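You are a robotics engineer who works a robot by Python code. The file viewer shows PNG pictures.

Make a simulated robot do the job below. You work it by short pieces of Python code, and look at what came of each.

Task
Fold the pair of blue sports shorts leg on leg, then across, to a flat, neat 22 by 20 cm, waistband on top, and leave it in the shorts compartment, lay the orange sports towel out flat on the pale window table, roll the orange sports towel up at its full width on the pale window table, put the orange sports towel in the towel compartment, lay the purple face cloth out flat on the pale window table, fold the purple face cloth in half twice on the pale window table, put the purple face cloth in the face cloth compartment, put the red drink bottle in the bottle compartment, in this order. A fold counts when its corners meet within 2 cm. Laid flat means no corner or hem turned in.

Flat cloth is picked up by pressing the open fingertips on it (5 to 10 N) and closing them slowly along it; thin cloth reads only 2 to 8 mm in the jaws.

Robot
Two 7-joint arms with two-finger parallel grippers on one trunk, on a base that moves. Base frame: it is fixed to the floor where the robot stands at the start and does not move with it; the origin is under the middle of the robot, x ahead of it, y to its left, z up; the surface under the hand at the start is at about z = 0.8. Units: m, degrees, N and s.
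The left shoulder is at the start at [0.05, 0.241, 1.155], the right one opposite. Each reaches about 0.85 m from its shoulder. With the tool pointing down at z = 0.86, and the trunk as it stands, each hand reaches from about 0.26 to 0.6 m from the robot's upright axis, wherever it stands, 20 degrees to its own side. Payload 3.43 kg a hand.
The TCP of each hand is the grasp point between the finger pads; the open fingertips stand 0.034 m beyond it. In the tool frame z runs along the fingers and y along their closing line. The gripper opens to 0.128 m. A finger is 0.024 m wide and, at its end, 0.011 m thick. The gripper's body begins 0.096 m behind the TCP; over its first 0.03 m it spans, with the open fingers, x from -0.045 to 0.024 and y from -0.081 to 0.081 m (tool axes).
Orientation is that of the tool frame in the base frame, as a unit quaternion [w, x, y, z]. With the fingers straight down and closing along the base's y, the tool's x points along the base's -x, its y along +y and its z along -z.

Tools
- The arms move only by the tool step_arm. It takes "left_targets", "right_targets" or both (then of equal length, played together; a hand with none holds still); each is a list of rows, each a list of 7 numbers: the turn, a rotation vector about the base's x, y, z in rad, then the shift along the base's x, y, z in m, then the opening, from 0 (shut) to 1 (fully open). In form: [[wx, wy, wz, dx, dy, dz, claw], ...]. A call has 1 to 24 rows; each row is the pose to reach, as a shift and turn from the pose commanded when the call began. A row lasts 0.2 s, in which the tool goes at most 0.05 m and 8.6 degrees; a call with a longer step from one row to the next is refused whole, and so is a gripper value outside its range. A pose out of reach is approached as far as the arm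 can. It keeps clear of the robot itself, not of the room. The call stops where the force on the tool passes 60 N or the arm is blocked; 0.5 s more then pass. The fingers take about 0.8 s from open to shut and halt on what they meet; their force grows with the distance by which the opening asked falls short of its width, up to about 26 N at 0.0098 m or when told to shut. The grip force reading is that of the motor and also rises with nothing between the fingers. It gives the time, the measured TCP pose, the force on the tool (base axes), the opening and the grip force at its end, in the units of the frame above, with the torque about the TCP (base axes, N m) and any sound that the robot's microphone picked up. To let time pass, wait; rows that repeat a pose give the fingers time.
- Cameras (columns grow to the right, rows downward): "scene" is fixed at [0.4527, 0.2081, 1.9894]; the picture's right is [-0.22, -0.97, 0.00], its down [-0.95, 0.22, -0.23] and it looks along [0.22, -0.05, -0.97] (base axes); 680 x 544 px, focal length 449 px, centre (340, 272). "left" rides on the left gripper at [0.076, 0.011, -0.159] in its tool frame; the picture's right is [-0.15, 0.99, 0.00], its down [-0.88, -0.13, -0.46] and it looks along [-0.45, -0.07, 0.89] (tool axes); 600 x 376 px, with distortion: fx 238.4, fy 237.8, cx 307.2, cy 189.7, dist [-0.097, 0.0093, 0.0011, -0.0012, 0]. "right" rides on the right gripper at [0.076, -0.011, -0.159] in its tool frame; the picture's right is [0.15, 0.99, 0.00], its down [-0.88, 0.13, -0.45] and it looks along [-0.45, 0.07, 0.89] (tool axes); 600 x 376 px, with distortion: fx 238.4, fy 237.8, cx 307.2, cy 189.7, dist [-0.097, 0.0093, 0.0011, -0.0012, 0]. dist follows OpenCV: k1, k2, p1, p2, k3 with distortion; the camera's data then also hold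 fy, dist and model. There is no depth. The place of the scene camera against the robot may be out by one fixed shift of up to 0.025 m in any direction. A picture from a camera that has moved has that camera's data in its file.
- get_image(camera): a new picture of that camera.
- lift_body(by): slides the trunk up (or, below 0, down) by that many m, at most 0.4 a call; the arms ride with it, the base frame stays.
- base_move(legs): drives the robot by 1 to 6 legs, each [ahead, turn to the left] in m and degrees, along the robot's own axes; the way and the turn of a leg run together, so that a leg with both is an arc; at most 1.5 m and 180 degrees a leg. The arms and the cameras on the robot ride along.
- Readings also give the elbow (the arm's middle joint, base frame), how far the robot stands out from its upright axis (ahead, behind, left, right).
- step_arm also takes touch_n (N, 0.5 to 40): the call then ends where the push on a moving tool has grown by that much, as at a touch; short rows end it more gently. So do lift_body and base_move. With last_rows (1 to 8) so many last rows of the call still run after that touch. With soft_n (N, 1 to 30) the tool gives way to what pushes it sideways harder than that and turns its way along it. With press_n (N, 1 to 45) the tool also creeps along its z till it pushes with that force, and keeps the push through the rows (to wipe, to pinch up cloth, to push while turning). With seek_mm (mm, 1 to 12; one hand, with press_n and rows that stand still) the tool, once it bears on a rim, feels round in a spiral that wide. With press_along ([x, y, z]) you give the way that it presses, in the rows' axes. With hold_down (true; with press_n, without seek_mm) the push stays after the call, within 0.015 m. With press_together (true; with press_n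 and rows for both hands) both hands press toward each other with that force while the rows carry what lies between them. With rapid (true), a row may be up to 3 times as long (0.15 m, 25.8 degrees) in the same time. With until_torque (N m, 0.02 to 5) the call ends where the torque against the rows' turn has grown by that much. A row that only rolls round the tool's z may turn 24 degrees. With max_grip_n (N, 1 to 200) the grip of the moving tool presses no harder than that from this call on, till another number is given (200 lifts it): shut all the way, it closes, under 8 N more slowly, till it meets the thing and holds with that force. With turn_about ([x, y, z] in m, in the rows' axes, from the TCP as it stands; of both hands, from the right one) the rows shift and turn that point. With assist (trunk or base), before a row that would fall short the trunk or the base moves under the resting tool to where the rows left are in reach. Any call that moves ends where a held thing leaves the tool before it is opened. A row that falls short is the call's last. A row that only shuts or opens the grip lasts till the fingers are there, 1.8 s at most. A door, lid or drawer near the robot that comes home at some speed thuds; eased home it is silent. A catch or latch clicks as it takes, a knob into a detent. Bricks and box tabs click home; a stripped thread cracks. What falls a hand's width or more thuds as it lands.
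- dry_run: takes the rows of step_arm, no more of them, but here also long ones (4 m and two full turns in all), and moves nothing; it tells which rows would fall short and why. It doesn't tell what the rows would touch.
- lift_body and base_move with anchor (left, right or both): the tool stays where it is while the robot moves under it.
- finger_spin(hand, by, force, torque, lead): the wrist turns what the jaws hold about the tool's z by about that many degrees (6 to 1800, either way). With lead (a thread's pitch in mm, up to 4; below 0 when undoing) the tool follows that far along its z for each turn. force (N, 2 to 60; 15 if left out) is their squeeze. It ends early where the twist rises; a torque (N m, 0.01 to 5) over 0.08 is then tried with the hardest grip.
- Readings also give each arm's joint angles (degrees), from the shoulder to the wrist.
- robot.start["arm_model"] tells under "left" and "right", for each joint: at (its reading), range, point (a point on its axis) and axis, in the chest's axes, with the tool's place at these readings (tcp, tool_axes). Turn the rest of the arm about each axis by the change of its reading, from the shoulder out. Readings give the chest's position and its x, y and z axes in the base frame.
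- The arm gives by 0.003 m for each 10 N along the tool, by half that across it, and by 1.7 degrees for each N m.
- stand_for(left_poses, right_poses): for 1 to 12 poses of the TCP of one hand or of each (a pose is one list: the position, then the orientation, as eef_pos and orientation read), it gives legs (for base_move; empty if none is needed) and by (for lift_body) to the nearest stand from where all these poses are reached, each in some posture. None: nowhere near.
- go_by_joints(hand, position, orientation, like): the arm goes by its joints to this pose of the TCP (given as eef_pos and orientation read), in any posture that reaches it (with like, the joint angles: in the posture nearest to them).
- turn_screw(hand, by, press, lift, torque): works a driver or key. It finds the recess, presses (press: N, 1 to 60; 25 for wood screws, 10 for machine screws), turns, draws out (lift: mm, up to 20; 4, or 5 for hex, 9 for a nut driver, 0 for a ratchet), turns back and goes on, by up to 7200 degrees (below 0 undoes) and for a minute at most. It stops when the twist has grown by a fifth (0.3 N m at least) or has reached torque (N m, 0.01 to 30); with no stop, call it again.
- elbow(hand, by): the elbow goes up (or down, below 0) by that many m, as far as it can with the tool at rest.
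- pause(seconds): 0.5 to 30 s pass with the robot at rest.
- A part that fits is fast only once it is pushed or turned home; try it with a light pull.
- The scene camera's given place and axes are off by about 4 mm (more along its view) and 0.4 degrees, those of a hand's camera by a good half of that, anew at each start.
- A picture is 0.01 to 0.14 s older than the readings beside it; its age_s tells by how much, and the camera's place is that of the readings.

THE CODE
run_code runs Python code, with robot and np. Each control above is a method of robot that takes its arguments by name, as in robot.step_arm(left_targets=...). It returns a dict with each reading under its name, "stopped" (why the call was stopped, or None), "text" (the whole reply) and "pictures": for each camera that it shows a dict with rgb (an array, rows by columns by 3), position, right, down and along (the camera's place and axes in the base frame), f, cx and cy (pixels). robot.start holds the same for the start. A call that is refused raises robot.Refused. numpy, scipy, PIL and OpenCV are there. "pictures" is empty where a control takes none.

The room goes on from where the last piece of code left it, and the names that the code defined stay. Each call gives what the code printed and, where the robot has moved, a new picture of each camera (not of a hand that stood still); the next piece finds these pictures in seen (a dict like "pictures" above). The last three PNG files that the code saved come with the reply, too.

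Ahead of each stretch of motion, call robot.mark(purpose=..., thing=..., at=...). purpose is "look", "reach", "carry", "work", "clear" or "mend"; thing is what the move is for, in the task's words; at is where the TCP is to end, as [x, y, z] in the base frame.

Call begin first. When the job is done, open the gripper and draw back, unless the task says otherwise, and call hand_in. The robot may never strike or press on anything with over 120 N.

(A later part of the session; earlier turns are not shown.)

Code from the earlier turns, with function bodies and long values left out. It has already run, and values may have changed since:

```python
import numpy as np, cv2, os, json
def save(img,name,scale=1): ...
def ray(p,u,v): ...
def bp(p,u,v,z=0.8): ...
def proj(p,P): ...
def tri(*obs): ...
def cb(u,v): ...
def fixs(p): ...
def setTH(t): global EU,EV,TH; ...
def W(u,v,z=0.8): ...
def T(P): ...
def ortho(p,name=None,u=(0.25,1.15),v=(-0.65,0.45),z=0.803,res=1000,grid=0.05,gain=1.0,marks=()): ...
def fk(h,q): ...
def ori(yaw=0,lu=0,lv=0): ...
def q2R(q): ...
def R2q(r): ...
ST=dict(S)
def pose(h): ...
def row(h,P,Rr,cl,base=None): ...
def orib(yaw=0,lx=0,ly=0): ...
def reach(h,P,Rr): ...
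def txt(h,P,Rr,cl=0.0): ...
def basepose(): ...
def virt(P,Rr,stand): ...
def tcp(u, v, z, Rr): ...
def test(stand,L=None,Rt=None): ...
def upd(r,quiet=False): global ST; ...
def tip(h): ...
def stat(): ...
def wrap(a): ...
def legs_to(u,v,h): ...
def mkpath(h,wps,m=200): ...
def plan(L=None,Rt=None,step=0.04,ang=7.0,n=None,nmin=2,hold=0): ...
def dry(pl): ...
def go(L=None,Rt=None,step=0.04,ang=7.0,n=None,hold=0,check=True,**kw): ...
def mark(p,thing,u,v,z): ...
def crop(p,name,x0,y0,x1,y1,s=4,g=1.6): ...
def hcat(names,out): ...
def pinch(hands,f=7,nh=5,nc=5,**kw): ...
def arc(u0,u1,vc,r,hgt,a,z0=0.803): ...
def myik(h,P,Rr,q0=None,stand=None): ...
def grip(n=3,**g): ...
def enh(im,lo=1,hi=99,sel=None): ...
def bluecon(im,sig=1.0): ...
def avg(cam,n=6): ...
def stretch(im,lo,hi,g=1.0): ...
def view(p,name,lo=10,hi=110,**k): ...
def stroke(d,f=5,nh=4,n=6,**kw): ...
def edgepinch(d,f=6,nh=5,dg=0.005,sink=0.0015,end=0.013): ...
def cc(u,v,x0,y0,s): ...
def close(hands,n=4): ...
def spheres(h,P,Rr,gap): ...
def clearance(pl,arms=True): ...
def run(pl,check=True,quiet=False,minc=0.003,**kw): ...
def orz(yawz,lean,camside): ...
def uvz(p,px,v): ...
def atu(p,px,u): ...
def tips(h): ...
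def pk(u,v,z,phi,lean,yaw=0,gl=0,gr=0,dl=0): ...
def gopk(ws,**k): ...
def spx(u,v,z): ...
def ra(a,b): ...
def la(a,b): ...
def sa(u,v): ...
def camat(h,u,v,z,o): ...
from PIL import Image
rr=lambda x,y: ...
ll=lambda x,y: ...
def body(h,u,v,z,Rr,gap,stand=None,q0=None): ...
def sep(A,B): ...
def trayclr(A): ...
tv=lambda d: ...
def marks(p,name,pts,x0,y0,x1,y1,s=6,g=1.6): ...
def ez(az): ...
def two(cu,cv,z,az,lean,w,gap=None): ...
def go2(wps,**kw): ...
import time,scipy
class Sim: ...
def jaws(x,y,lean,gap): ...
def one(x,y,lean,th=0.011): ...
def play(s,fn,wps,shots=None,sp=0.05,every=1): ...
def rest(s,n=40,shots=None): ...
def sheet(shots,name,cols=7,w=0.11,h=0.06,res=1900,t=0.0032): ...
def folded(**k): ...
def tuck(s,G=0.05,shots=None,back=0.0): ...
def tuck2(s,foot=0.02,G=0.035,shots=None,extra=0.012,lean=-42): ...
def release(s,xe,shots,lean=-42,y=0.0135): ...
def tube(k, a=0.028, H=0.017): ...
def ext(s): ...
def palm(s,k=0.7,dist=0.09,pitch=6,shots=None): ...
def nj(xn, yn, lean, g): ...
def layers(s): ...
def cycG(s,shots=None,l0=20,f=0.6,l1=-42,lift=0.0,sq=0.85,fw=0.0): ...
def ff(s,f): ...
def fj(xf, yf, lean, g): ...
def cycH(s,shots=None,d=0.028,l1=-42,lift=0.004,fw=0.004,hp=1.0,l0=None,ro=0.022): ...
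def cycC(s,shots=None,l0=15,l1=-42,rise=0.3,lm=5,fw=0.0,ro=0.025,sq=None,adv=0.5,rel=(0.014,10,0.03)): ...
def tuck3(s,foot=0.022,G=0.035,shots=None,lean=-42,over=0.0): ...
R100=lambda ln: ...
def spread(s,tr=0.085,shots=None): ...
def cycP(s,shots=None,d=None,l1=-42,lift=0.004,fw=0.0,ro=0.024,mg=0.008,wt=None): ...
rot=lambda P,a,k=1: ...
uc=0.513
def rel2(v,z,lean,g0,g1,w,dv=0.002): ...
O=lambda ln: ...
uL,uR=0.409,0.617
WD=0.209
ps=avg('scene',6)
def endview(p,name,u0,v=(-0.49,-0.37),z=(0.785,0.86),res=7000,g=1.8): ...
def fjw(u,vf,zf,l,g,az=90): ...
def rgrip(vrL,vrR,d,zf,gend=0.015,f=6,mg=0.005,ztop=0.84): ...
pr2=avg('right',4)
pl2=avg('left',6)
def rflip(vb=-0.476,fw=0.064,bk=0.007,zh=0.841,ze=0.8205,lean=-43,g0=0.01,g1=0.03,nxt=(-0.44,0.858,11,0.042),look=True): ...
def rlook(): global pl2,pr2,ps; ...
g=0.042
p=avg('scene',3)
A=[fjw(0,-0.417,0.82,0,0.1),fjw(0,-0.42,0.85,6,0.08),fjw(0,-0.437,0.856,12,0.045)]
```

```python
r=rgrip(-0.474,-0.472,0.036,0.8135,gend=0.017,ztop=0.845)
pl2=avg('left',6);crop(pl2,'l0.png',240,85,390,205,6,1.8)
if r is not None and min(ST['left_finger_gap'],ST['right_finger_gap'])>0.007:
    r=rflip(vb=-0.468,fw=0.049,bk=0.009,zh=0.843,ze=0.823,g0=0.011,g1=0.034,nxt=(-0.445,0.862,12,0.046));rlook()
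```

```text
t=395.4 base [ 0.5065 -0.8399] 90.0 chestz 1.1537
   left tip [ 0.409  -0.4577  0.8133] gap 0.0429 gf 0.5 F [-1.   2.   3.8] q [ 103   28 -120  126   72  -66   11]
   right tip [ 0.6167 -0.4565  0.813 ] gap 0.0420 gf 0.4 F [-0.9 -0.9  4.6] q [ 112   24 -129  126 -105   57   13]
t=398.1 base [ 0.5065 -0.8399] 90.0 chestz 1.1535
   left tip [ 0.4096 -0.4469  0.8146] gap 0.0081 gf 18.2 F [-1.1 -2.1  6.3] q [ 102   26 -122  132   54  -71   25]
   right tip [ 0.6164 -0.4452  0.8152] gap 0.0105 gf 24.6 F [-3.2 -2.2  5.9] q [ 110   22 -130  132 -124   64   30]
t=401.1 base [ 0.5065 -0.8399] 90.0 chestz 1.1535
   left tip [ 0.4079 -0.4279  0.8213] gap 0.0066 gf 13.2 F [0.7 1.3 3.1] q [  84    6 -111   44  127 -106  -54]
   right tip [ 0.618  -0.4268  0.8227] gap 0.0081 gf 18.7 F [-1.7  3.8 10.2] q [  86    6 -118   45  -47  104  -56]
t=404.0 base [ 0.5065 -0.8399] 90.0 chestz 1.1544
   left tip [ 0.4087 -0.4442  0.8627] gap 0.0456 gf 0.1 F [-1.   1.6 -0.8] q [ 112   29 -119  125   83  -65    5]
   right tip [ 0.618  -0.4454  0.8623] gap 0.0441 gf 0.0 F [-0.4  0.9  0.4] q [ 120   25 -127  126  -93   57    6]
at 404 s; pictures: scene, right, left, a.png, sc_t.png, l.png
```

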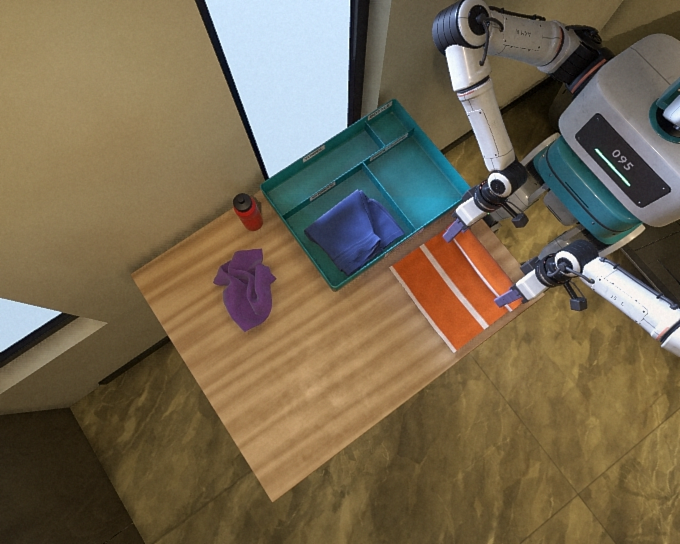

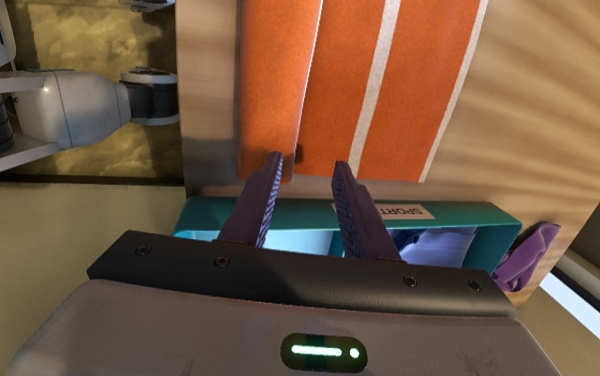

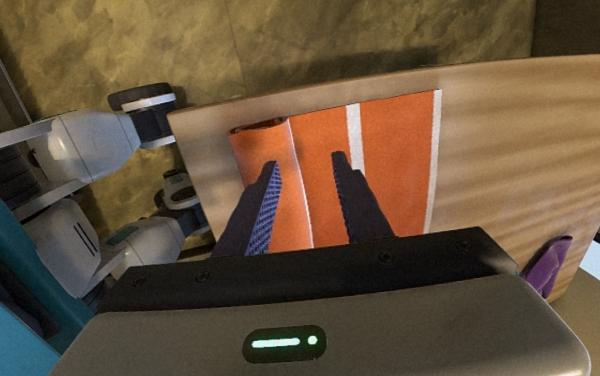

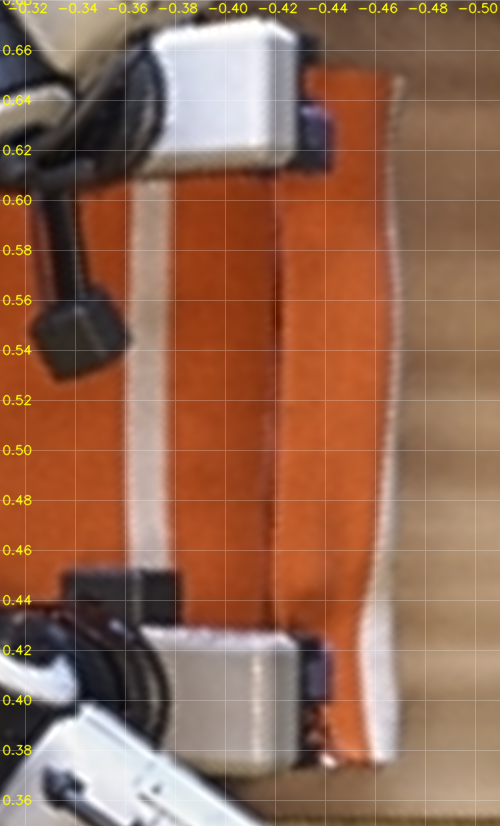

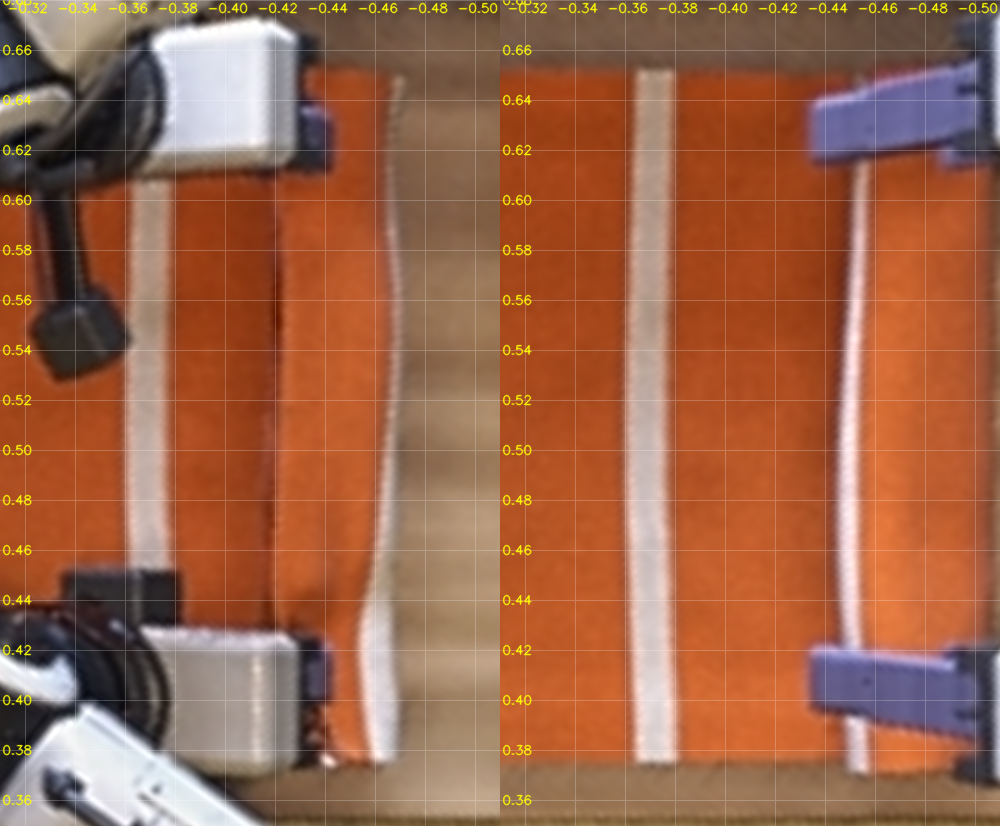

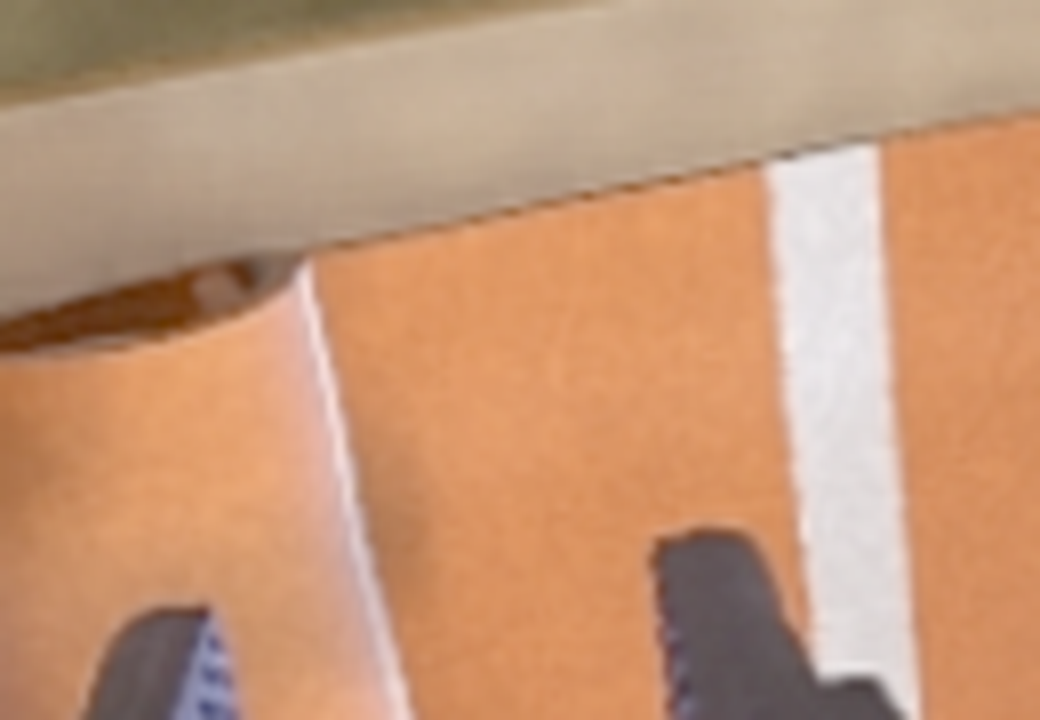

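```python
def spiral(k,parts):
    s=Sim(**k);P=[np.zeros(2)];a=np.pi;S=[0];dl=0.0005
    for l,r_ in parts:
        for i in range(int(l/dl)): P.append(P[-1]+dl*np.array([np.cos(a),np.sin(a)]));S.append(S[-1]+dl)
        if r_:
            n=int(np.pi*r_/dl)
            for i in range(n): a+=np.pi/n;P.append(P[-1]+dl*np.array([np.cos(a-np.pi/n/2),np.sin(a-np.pi/n/2)]));S.append(S[-1]+dl)
    P=np.array(P);P-=P[-1];q=np.arange(s.N)*s.ds;s.x=np.c_[np.interp(q,S,P[:,0])+S[-1],np.interp(q,S,P[:,1])+s.t/2];return s
def state2(k):
    s=Sim(**k);P=[];dl=0.0005;pos=np.array([0.215,0.]);a=np.pi;pts=[pos.copy()]
    for l,r_ in((0,0.0145),(0.034,0.012),(0.034,0.009),(0.02,0.006),(0.05,0)):
        for i in range(int(l/dl)): pos=pos+dl*np.array([np.cos(a),np.sin(a)]);pts.append(pos)
        n=int(np.pi*r_/dl)
        for i in range(n): a-=np.pi/n;pos=pos+dl*np.array([np.cos(a+np.pi/n/2),np.sin(a+np.pi/n/2)]);pts.append(pos)
    pts=np.array(pts);S=0.215-np.arange(len(pts))*dl;q=np.arange(s.N)*s.ds
    s.x=np.c_[np.where(q>0.215,q,np.interp(q,S[::-1],pts[::-1,0])),np.where(q>0.215,0,np.interp(q,S[::-1],pts[::-1,1]))+s.t/2];rest(s,80);return s
def gripS(s,d=0.036,sh=None):
    xr,xf,H=ext(s);n=layers(s);zf=max(0.011,n*s.t*0.8);xq=xr+d;lf=lambda g:np.degrees(np.arcsin(min(0.42,(zf-0.0015)/(g+0.011))));g=np.hypot(d+0.005,zf)
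    play(s,fj,[(xq,H+0.01,lf(g),g),(xq,zf,lf(g),g)],None)
    while g>0.008:
        g-=0.0005;s.step(fj(xq,zf,lf(g),g))
        if ff(s,s.F[0])[0]>3 and g<0.02: break
    if sh is not None: sh.append((s.x.copy(),s.F,s.turns()))
    return xq-g/2,zf-0.002,lf(g),g
def flipS(s,st,fw=0.04,sh=None,bk=0.008,zh=0.042,ze=0.022):
    x,y,l,g=st;xb=x-0.02
    play(s,jaws,[(x,y,l,g),(x-0.007,zh-0.011,5,g),(xb,zh-0.003,-18,g),(xb+0.01,zh+0.002,-34,g),(xb+(fw+bk)*0.6,zh-0.002,-43,g),(xb+fw+bk-0.003,ze+0.011,-43,g),(xb+fw+bk,ze+0.005,-43,g),(xb+fw,ze,-43,g)],sh,every=7,sp=0.06)
    return xb+fw,ze,-43,g
def relS(s,st,drag=0.0,yd=0.02,sh=None):
    x,y,l,g=st
    if drag==0: play(s,jaws,[(x,y,l,g),(x+0.001,y+0.008,l,0.034),(x+0.012,y+0.016,-34,0.04),(x+0.015,y+0.045,-16,0.046)],sh,every=2)
    else:
        xn,yn=x-g/2*np.cos(np.radians(l)),y-g/2*np.sin(np.radians(l))
        play(s,nj,[(xn,yn,l,g),(xn,yn,-30,0.028),(xn+0.003,yd,-8,0.07),(xn+drag,yd,-8,0.07),(xn+drag,yd+0.035,-8,0.07)],sh,every=3)
    rest(s,90,sh)
def sfront(s):
    m=np.nonzero(s.x[:,1]>s.t*1.3)[0];return m[np.argmax(s.x[m,0])]*s.ds
VAR=[dict(N=46,c=0.016,cp=0.008,ky=25,mc=0.65,mt=0.4,t=0.0035),dict(N=46,c=0.015,cp=0.013,ky=20,mc=0.65,mt=0.4,t=0.0035)]
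t0=time.time();sh=[]
for k in VAR:
    s0=state2(k);st=gripS(s0:=s0,sh=None) if False else None
    base=state2(k);a0=(base.x.copy(),[],base.turns());sg=base.copy();tmp=[];st=gripS(sg,sh=tmp);print(np.round(ext(base),3))
    for fw,drag in((0.04,0),(0.075,0),(0.05,0.04),(0.06,0.04)):
        s=sg.copy();sh+= [a0,tmp[0]];st2=flipS(s,st,fw,sh);relS(s,st2,drag,0.021,sh);e=ext(s);print(fw,drag,'w',round(e[1]-e[0],3),'h',round(e[2],3),'turns',round(s.turns(),2),'rear',round(e[0]-(s.x[-1,0]-0.455),3))
print(time.time()-t0);sheet(sh,'sim.png',cols=5,w=0.135,res=1900,h=0.06,t=0.0035)
```

```text
[0.194 0.263 0.024]
0.04 0 w 0.07 h 0.029 turns 1.99 rear 0.215
0.075 0 w 0.079 h 0.029 turns 2.0 rear 0.243
0.05 0.04 w 0.07 h 0.028 turns 2.0 rear 0.254
0.06 0.04 w 0.069 h 0.029 turns 2.0 rear 0.252
[0.194 0.263 0.023]
0.04 0 w 0.069 h 0.028 turns 2.0 rear 0.22
0.075 0 w 0.08 h 0.028 turns 2.0 rear 0.244
0.05 0.04 w 0.071 h 0.026 turns 2.0 rear 0.256
0.06 0.04 w 0.073 h 0.026 turns 2.01 rear 0.255
10.151166915893555
at 404 s; pictures: sim.png
```

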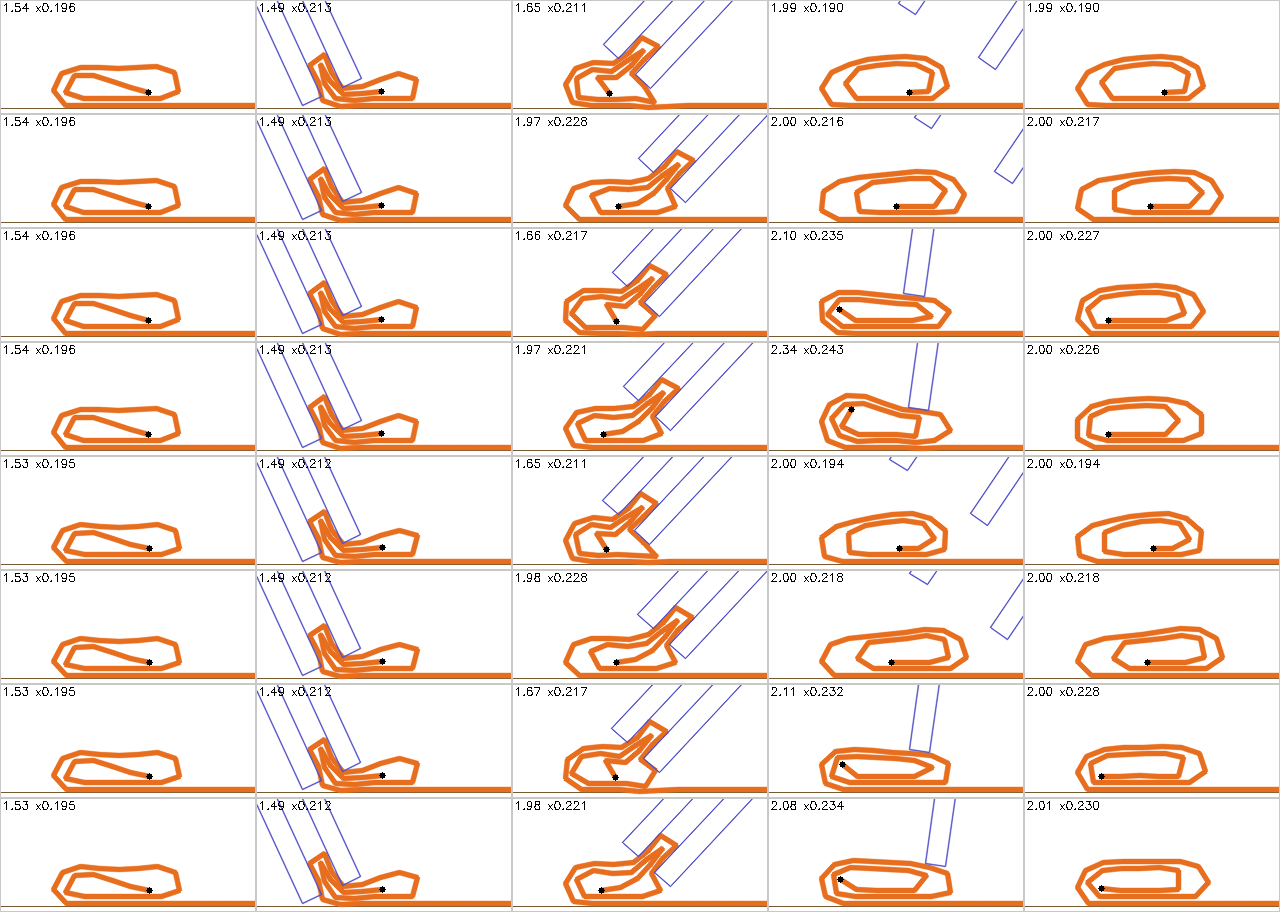

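```python
import inspect
stat()
```

```text
t=404.0 base [ 0.5065 -0.8399] 90.0 chestz 1.1544
   left tip [ 0.4087 -0.4442  0.8627] gap 0.0456 gf 0.1 F [-1.   1.6 -0.8] q [ 112   29 -119  125   83  -65    5]
   right tip [ 0.618  -0.4454  0.8623] gap 0.0441 gf 0.0 F [-0.4  0.9  0.4] q [ 120   25 -127  126  -93   57    6]
at 404 s; pictures: none, as the robot has not moved
```

```python
ps=avg('scene',8);pr2=avg('right',4);pl2=avg('left',8)
view(ps,'sc_t.png',0,255,u=(0.33,0.70),v=(-0.56,-0.22),z=0.815,res=2500,grid=0.02)
Image.fromarray(pl2['rgb'].astype(np.uint8)).resize((1200,752),Image.LANCZOS).save('l.png')
Image.fromarray(ps['rgb'].astype(np.uint8)).resize((1360,1088),Image.LANCZOS).save('s.png')
```

```text
at 404 s; pictures: sc_t.png, l.png, s.png
```

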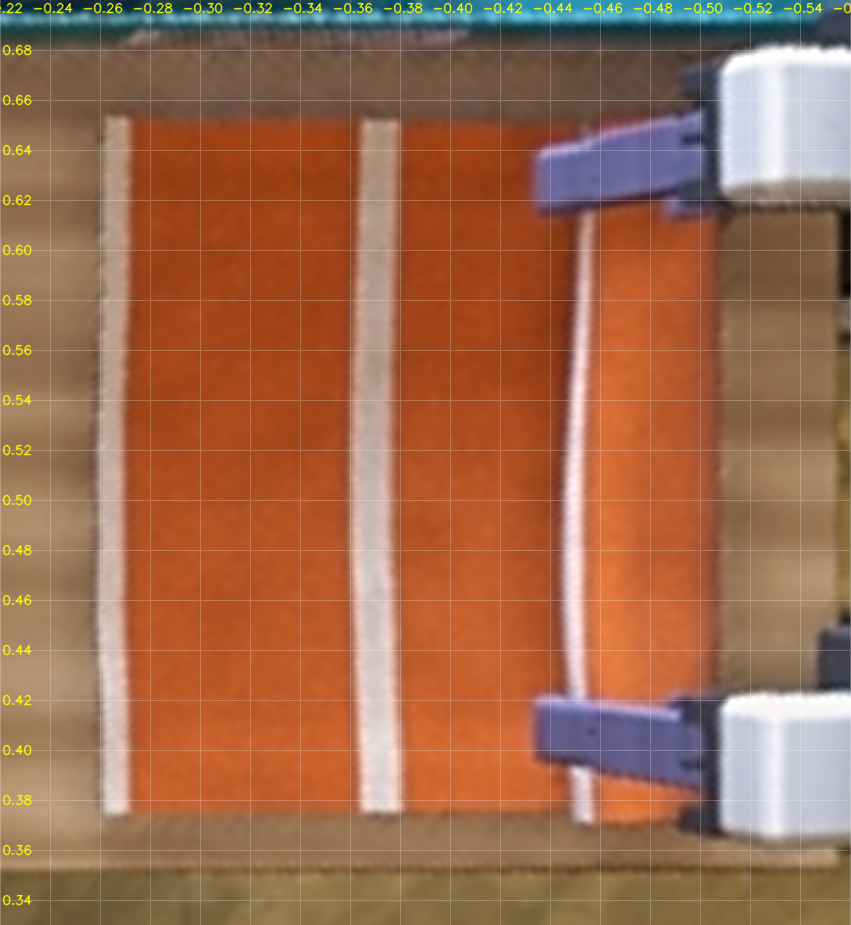

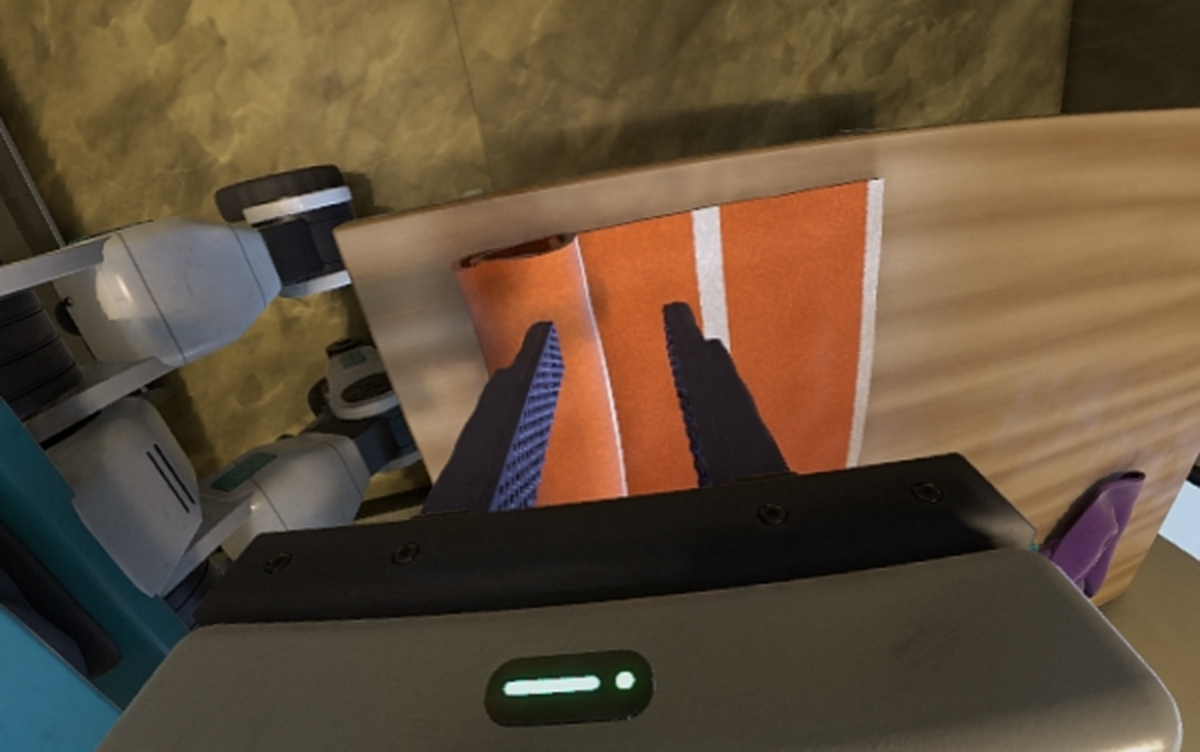

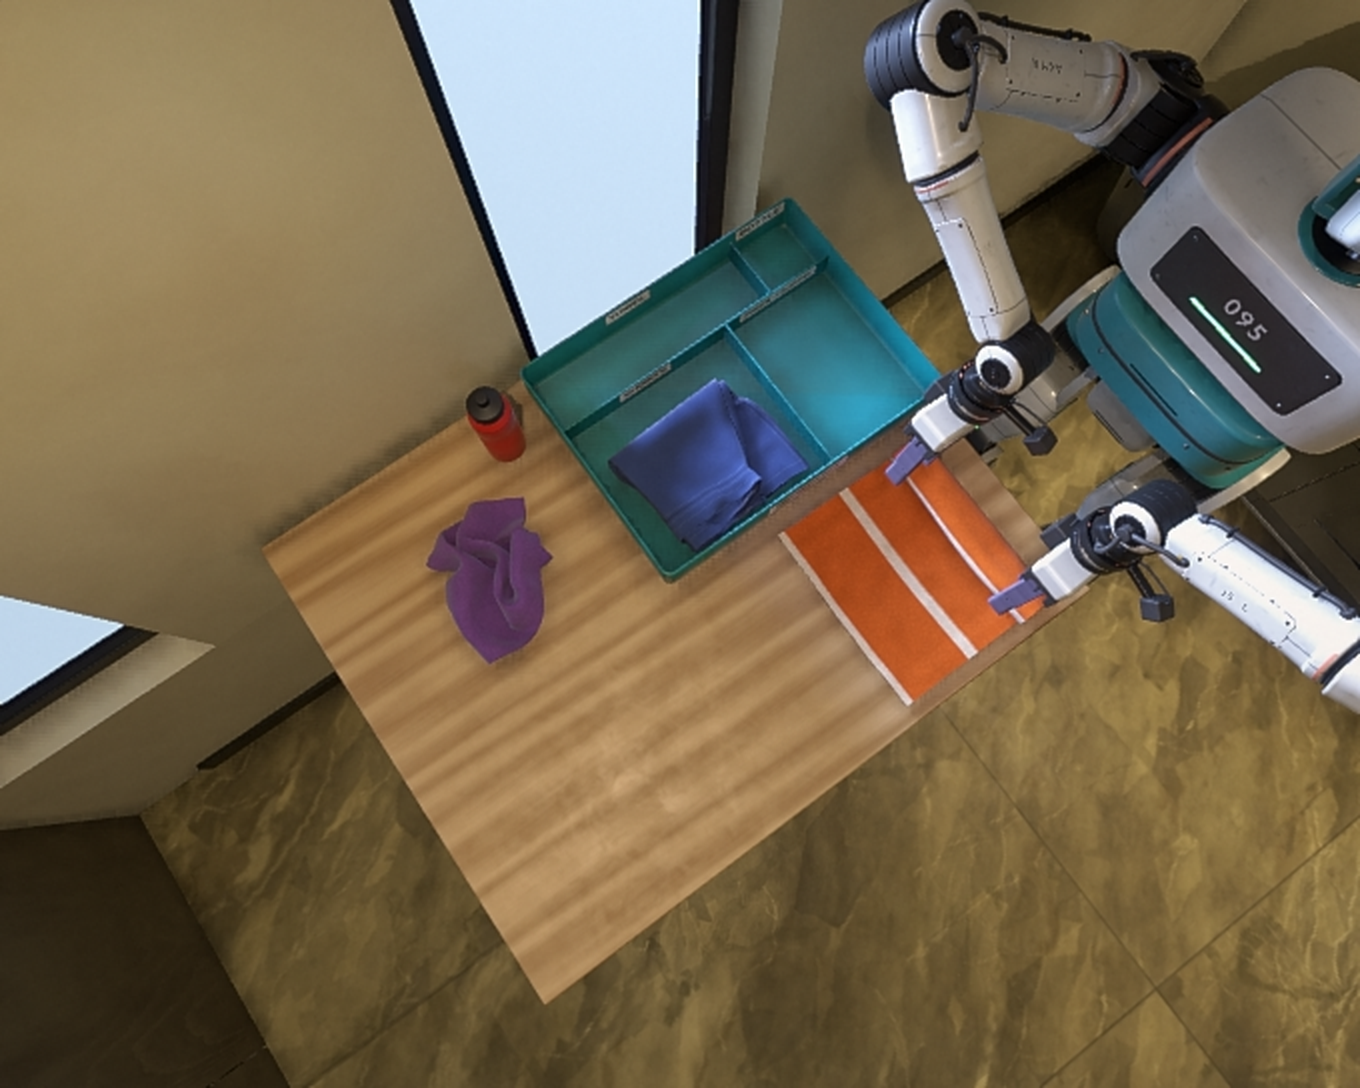

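```python
pl2=avg('left',14)
endview(pl2,'l.png',0.373,v=(-0.53,-0.40),z=(0.785,0.86))
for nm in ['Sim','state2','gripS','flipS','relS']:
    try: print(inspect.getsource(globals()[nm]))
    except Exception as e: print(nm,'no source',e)
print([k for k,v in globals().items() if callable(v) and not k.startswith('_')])
```

```text
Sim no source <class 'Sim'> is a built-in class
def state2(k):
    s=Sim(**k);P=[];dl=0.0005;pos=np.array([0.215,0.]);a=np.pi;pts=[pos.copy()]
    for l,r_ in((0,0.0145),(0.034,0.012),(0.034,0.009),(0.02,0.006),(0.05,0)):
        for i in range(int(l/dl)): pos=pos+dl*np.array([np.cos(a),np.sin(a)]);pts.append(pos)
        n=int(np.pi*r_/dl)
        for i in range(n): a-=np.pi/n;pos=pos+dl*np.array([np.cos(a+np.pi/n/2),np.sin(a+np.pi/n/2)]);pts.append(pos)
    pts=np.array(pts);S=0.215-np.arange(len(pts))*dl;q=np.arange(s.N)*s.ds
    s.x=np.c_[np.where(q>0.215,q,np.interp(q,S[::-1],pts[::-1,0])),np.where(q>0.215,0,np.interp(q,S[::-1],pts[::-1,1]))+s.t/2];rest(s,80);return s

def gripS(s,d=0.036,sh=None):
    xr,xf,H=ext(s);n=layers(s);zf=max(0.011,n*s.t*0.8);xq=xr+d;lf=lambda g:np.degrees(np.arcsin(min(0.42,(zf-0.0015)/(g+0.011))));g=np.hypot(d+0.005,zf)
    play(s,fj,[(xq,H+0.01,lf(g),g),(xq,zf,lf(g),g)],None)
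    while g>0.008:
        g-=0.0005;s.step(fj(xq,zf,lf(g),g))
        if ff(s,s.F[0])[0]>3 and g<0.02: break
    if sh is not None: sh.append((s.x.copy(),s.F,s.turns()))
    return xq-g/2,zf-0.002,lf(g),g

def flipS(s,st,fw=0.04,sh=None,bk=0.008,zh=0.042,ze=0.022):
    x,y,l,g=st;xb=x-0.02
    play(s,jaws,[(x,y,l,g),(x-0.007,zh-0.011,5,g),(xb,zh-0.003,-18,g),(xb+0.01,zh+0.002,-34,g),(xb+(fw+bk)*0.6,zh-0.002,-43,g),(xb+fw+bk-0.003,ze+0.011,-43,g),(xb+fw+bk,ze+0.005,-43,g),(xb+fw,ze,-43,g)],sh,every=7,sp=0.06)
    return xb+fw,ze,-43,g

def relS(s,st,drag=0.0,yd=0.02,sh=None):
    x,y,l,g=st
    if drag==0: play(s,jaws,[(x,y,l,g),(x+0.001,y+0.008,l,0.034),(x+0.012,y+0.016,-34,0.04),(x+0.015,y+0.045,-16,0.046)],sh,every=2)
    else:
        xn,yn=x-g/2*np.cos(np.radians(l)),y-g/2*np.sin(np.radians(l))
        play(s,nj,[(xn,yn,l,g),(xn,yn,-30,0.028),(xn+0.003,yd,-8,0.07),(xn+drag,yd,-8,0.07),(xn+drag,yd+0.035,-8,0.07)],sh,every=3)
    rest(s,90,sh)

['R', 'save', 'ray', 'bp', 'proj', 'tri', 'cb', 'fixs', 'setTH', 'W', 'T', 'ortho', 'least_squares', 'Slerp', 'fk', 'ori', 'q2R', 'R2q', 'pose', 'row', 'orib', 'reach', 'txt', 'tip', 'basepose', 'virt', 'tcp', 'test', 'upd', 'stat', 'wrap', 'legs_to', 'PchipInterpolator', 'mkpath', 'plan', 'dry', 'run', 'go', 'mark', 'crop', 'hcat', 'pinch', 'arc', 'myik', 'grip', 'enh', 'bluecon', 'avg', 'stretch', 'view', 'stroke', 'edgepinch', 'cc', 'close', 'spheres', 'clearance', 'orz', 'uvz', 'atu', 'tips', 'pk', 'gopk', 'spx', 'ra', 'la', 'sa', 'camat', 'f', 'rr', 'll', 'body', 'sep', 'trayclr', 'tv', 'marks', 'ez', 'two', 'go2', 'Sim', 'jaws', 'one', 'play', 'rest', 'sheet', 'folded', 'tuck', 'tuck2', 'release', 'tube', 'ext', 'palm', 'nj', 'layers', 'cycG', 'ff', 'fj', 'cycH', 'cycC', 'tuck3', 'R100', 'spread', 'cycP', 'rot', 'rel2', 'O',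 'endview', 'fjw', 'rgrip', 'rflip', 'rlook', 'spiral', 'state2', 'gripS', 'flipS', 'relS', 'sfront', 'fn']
at 404 s; pictures: l.png
```

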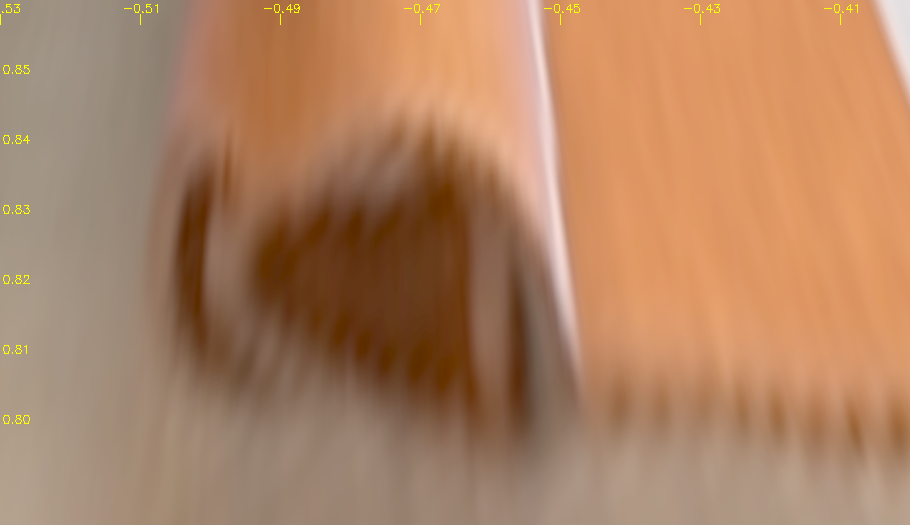

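```python
import time,copy
K0={'N': 46, 'c': 0.015, 'cp': 0.013, 'ky': 20, 'mc': 0.65, 'mt': 0.4, 't': 0.0035}
t0=time.time();s=state2(K0);sh=[(s.x.copy(),[],s.turns())];print(ext(s),s.turns())
for i in range(3):
    st=gripS(s,0.036,sh);st=flipS(s,st,0.055,sh);relS(s,st,0.04,0.021+0.003*i,sh)
    print(i,np.round(ext(s),3),round(s.turns(),2),s.x[-1],time.time()-t0)
sheet(sh,'a.png',cols=6,w=0.13)
```

```text
(np.float64(0.1935883786952719), np.float64(0.2634654102117806), np.float64(0.022692932522608802)) 1.5339762782732431
0 [0.231 0.3   0.026] 2.0 [0.4274 0.0017] 1.5398354530334473
1 [0.26  0.33  0.028] 2.53 [0.4049 0.0017] 2.8303279876708984
2 [0.28  0.35  0.031] 3.01 [0.363  0.0017] 4.12140679359436
at 404 s; pictures: a.png
```

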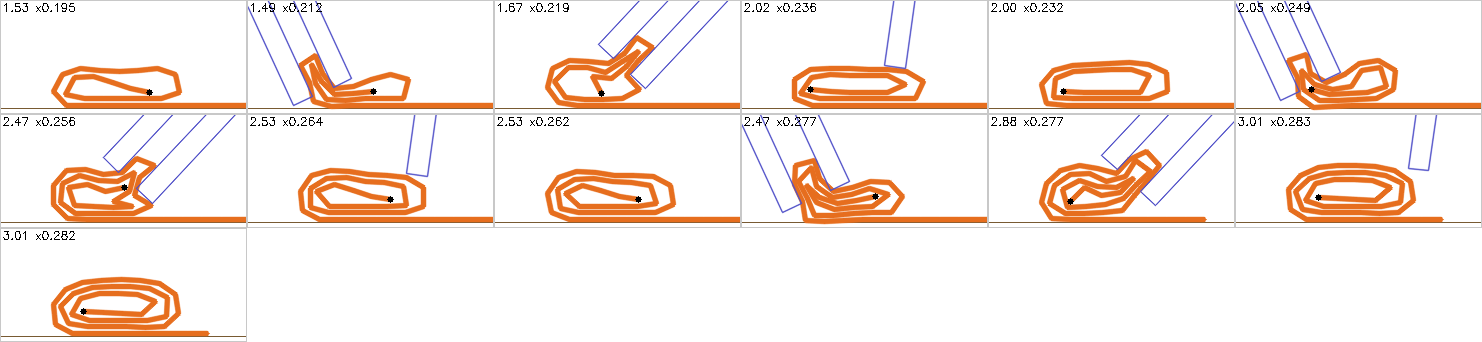

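```python
def njw(u,vn,zn,l,g,az=90): return (u,vn+g/2*np.cos(np.radians(l)),zn+g/2*np.sin(np.radians(l)),orz(az,l,1),g)
def rflip2(back=0.02,fw=0.055,bk=0.008,zh=0.8425,ze=0.8225,lean=-43):
    t_=(tip('left')+tip('right'))/2;vb=t_[1]-back
    return go2([(uc,t_[1]-back/3,zh-0.011,90,5,WD),(uc,vb,zh-0.003,90,-18,WD+0.001),(uc,vb+0.01,zh+0.002,90,-34,WD+0.002),(uc,vb+(fw+bk)*0.6,zh-0.002,90,lean,WD+0.002),(uc,vb+fw+bk-0.003,ze+0.011,90,lean,WD+0.002),(uc,vb+fw+bk,ze+0.005,90,lean,WD+0.001),(uc,vb+fw,ze,90,lean,WD)],step=0.014)
def rdrag(drag=0.04,zd=0.8215,lean=-43,g=0.012,g1=0.07,l1=-8,n=7):
    t_=(tip('left')+tip('right'))/2;vn=t_[1]-g/2*np.cos(np.radians(lean));zn=t_[2]-g/2*np.sin(np.radians(lean))
    S=[]
    for i in range(n+1):
        a=i/n;S.append((vn+0.004*a,zn+(zd-zn)*a**1.5,lean+(l1-lean)*a,g+(g1-g)*a))
    m=int(np.ceil(drag/0.011))
    for i in range(1,m+1): S.append((vn+0.004+(drag-0.004)*i/m,zd,l1,g1))
    pl={}
    for h,u in(('left',uL),('right',uR)):
        w=[njw(u,*x) for x in S];gs=[x[4] for x in w];gs=gs[1:]+gs[-1:]
        pl[h]=[(tcp(*x[:4]),x[3],g_/0.128) for x,g_ in zip(w,gs)]
    return run(pl)
mark('work','orange sports towel',uR,-0.43,0.82)
r=rgrip(-0.505,-0.505,0.034,0.8135,ztop=0.845)
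stat()
if r is not None and not r.get('stopped') and min(ST['left']['gap'] if isinstance(ST,dict) and 'left' in ST and 'gap' in ST['left'] else 1,1)>0.004:
    p=avg('scene',2);view(p,'a.png',0,255,u=(0.35,0.68),v=(-0.55,-0.33),z=0.815,res=2500,grid=0.02)
```

```text
t=405.7 base [ 0.5065 -0.8399] 90.0 chestz 1.1541
   left tip [ 0.4092 -0.4909  0.8125] gap 0.0399 gf 1.2 F [-0.6  2.4  2. ] q [ 106   26 -123  132   70  -65   20]
   right tip [ 0.6161 -0.4903  0.8128] gap 0.0405 gf 0.8 F [-0.5 -1.5  3.8] q [ 113   22 -130  132 -108   57   22]
t=408.6 base [ 0.5065 -0.8399] 90.0 chestz 1.1541
   left tip [ 0.4098 -0.4789  0.8107] gap 0.0114 gf 22.0 F [-0.1  1.   6.9] q [ 103   22 -126  137   50  -73   35]
   right tip [ 0.6169 -0.4786  0.8161] gap 0.0120 gf 25.3 F [0.3 0.2 8.5] q [ 110   19 -131  138 -128   67   40]
t=408.6 base [ 0.5065 -0.8399] 90.0 chestz 1.1541
   left tip [ 0.4098 -0.4789  0.8107] gap 0.0114 gf 22.0 F [-0.1  1.   6.9] q [ 103   22 -126  137   50  -73   35]
   right tip [ 0.6169 -0.4786  0.8161] gap 0.0120 gf 25.3 F [0.3 0.2 8.5] q [ 110   19 -131  138 -128   67   40]
at 409 s; pictures: scene, right, left, a.png
```

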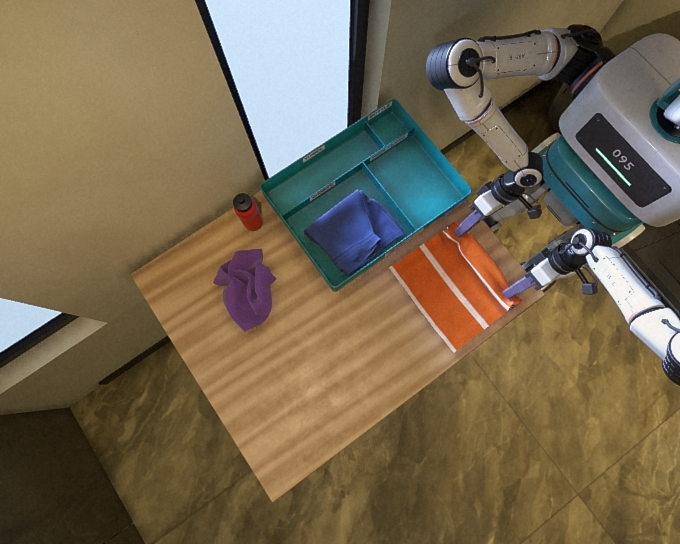

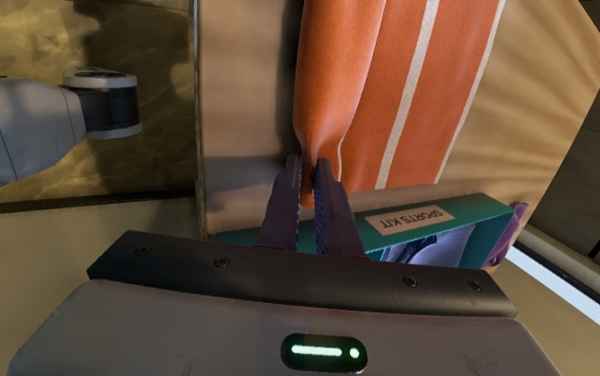

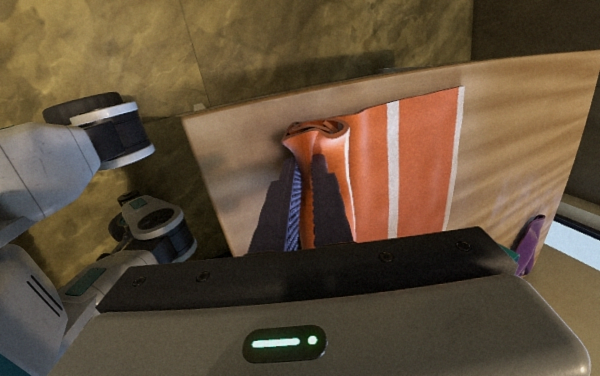

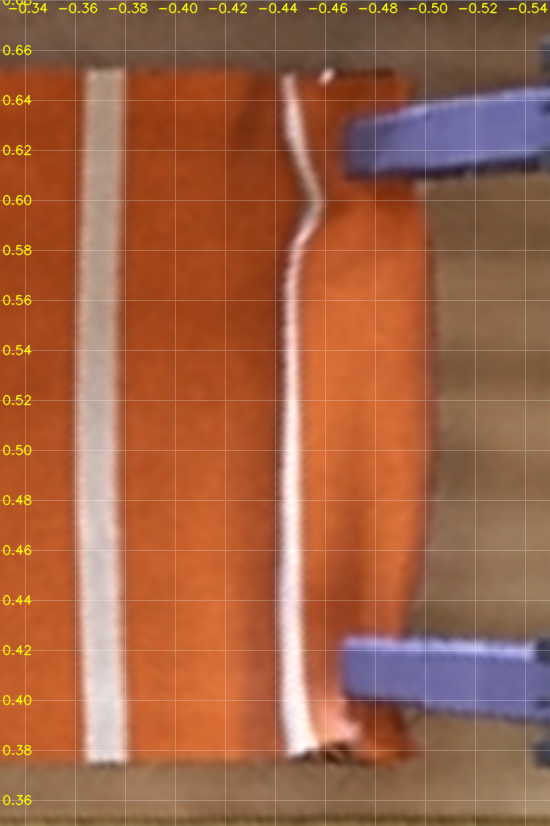

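```python
r=rflip2(back=0.018,fw=0.058,bk=0.007)
if r is not None and not r.get('stopped'):
    p=avg('scene',1);view(p,'a.png',0,255,u=(0.35,0.68),v=(-0.53,-0.33),z=0.815,res=2200,grid=0.02)
    r=rdrag(0.04,0.8225)
    if r is not None:
        p=avg('scene',1);view(p,'b.png',0,255,u=(0.35,0.68),v=(-0.53,-0.33),z=0.815,res=2200,grid=0.02)
        pl1=avg('left',1)
        t_=(tip('left')+tip('right'))/2
        go2([(uc,t_[1]+0.004,0.84,90,-6,WD,0.066),(uc,t_[1]-0.015,0.862,90,3,WD,0.055),(uc,-0.42,0.865,90,12,WD,0.046)],step=0.022)
        ps=avg('scene',6);pl2=avg('left',10)
        view(ps,'c.png',0,255,u=(0.35,0.68),v=(-0.53,-0.25),z=0.815,res=2200,grid=0.02)
        Image.fromarray(np.hstack([np.array(Image.open(n)) for n in('a.png','b.png','c.png')])).save('sc_t.png')
        endview(pl2,'l.png',0.373,v=(-0.51,-0.37),z=(0.785,0.86))
        save(pl1['rgb'],'l1.png',2)
```

```text
t=411.9 base [ 0.5065 -0.8399] 90.0 chestz 1.1542
   left tip [ 0.4075 -0.4381  0.821 ] gap 0.0108 gf 20.0 F [-0.5  1.2  3.1] q [  86    8 -114   49  130 -103  -52]
   right tip [ 0.6178 -0.4381  0.8223] gap 0.0117 gf 23.9 F [-0.8  2.5 10.6] q [  87    8 -118   50  -46  102  -54]
t=415.9 base [ 0.5065 -0.8399] 90.0 chestz 1.1539
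   left tip [ 0.4093 -0.3679  0.8165] gap 0.0696 gf 0.5 F [-1.6 -1.4  0.1] q [  99   20 -116   83  109  -73  -34]
   right tip [ 0.618  -0.3679  0.8149] gap 0.0699 gf 0.0 F [-1.4 -1.7  1.4] q [ 102   20 -122   84  -67   69  -35]
t=417.6 base [ 0.5065 -0.8399] 90.0 chestz 1.1549
   left tip [ 0.4085 -0.4205  0.8653] gap 0.0456 gf 0.1 F [-2.   1.  -0.3] q [ 115   27 -122  120   87  -62    1]
   right tip [ 0.617  -0.4197  0.8648] gap 0.0459 gf 0.0 F [-0.1  0.3  1. ] q [ 119   25 -127  120  -91   57    0]
at 418 s; pictures: scene, right, left, sc_t.png, l.png, l1.png
```

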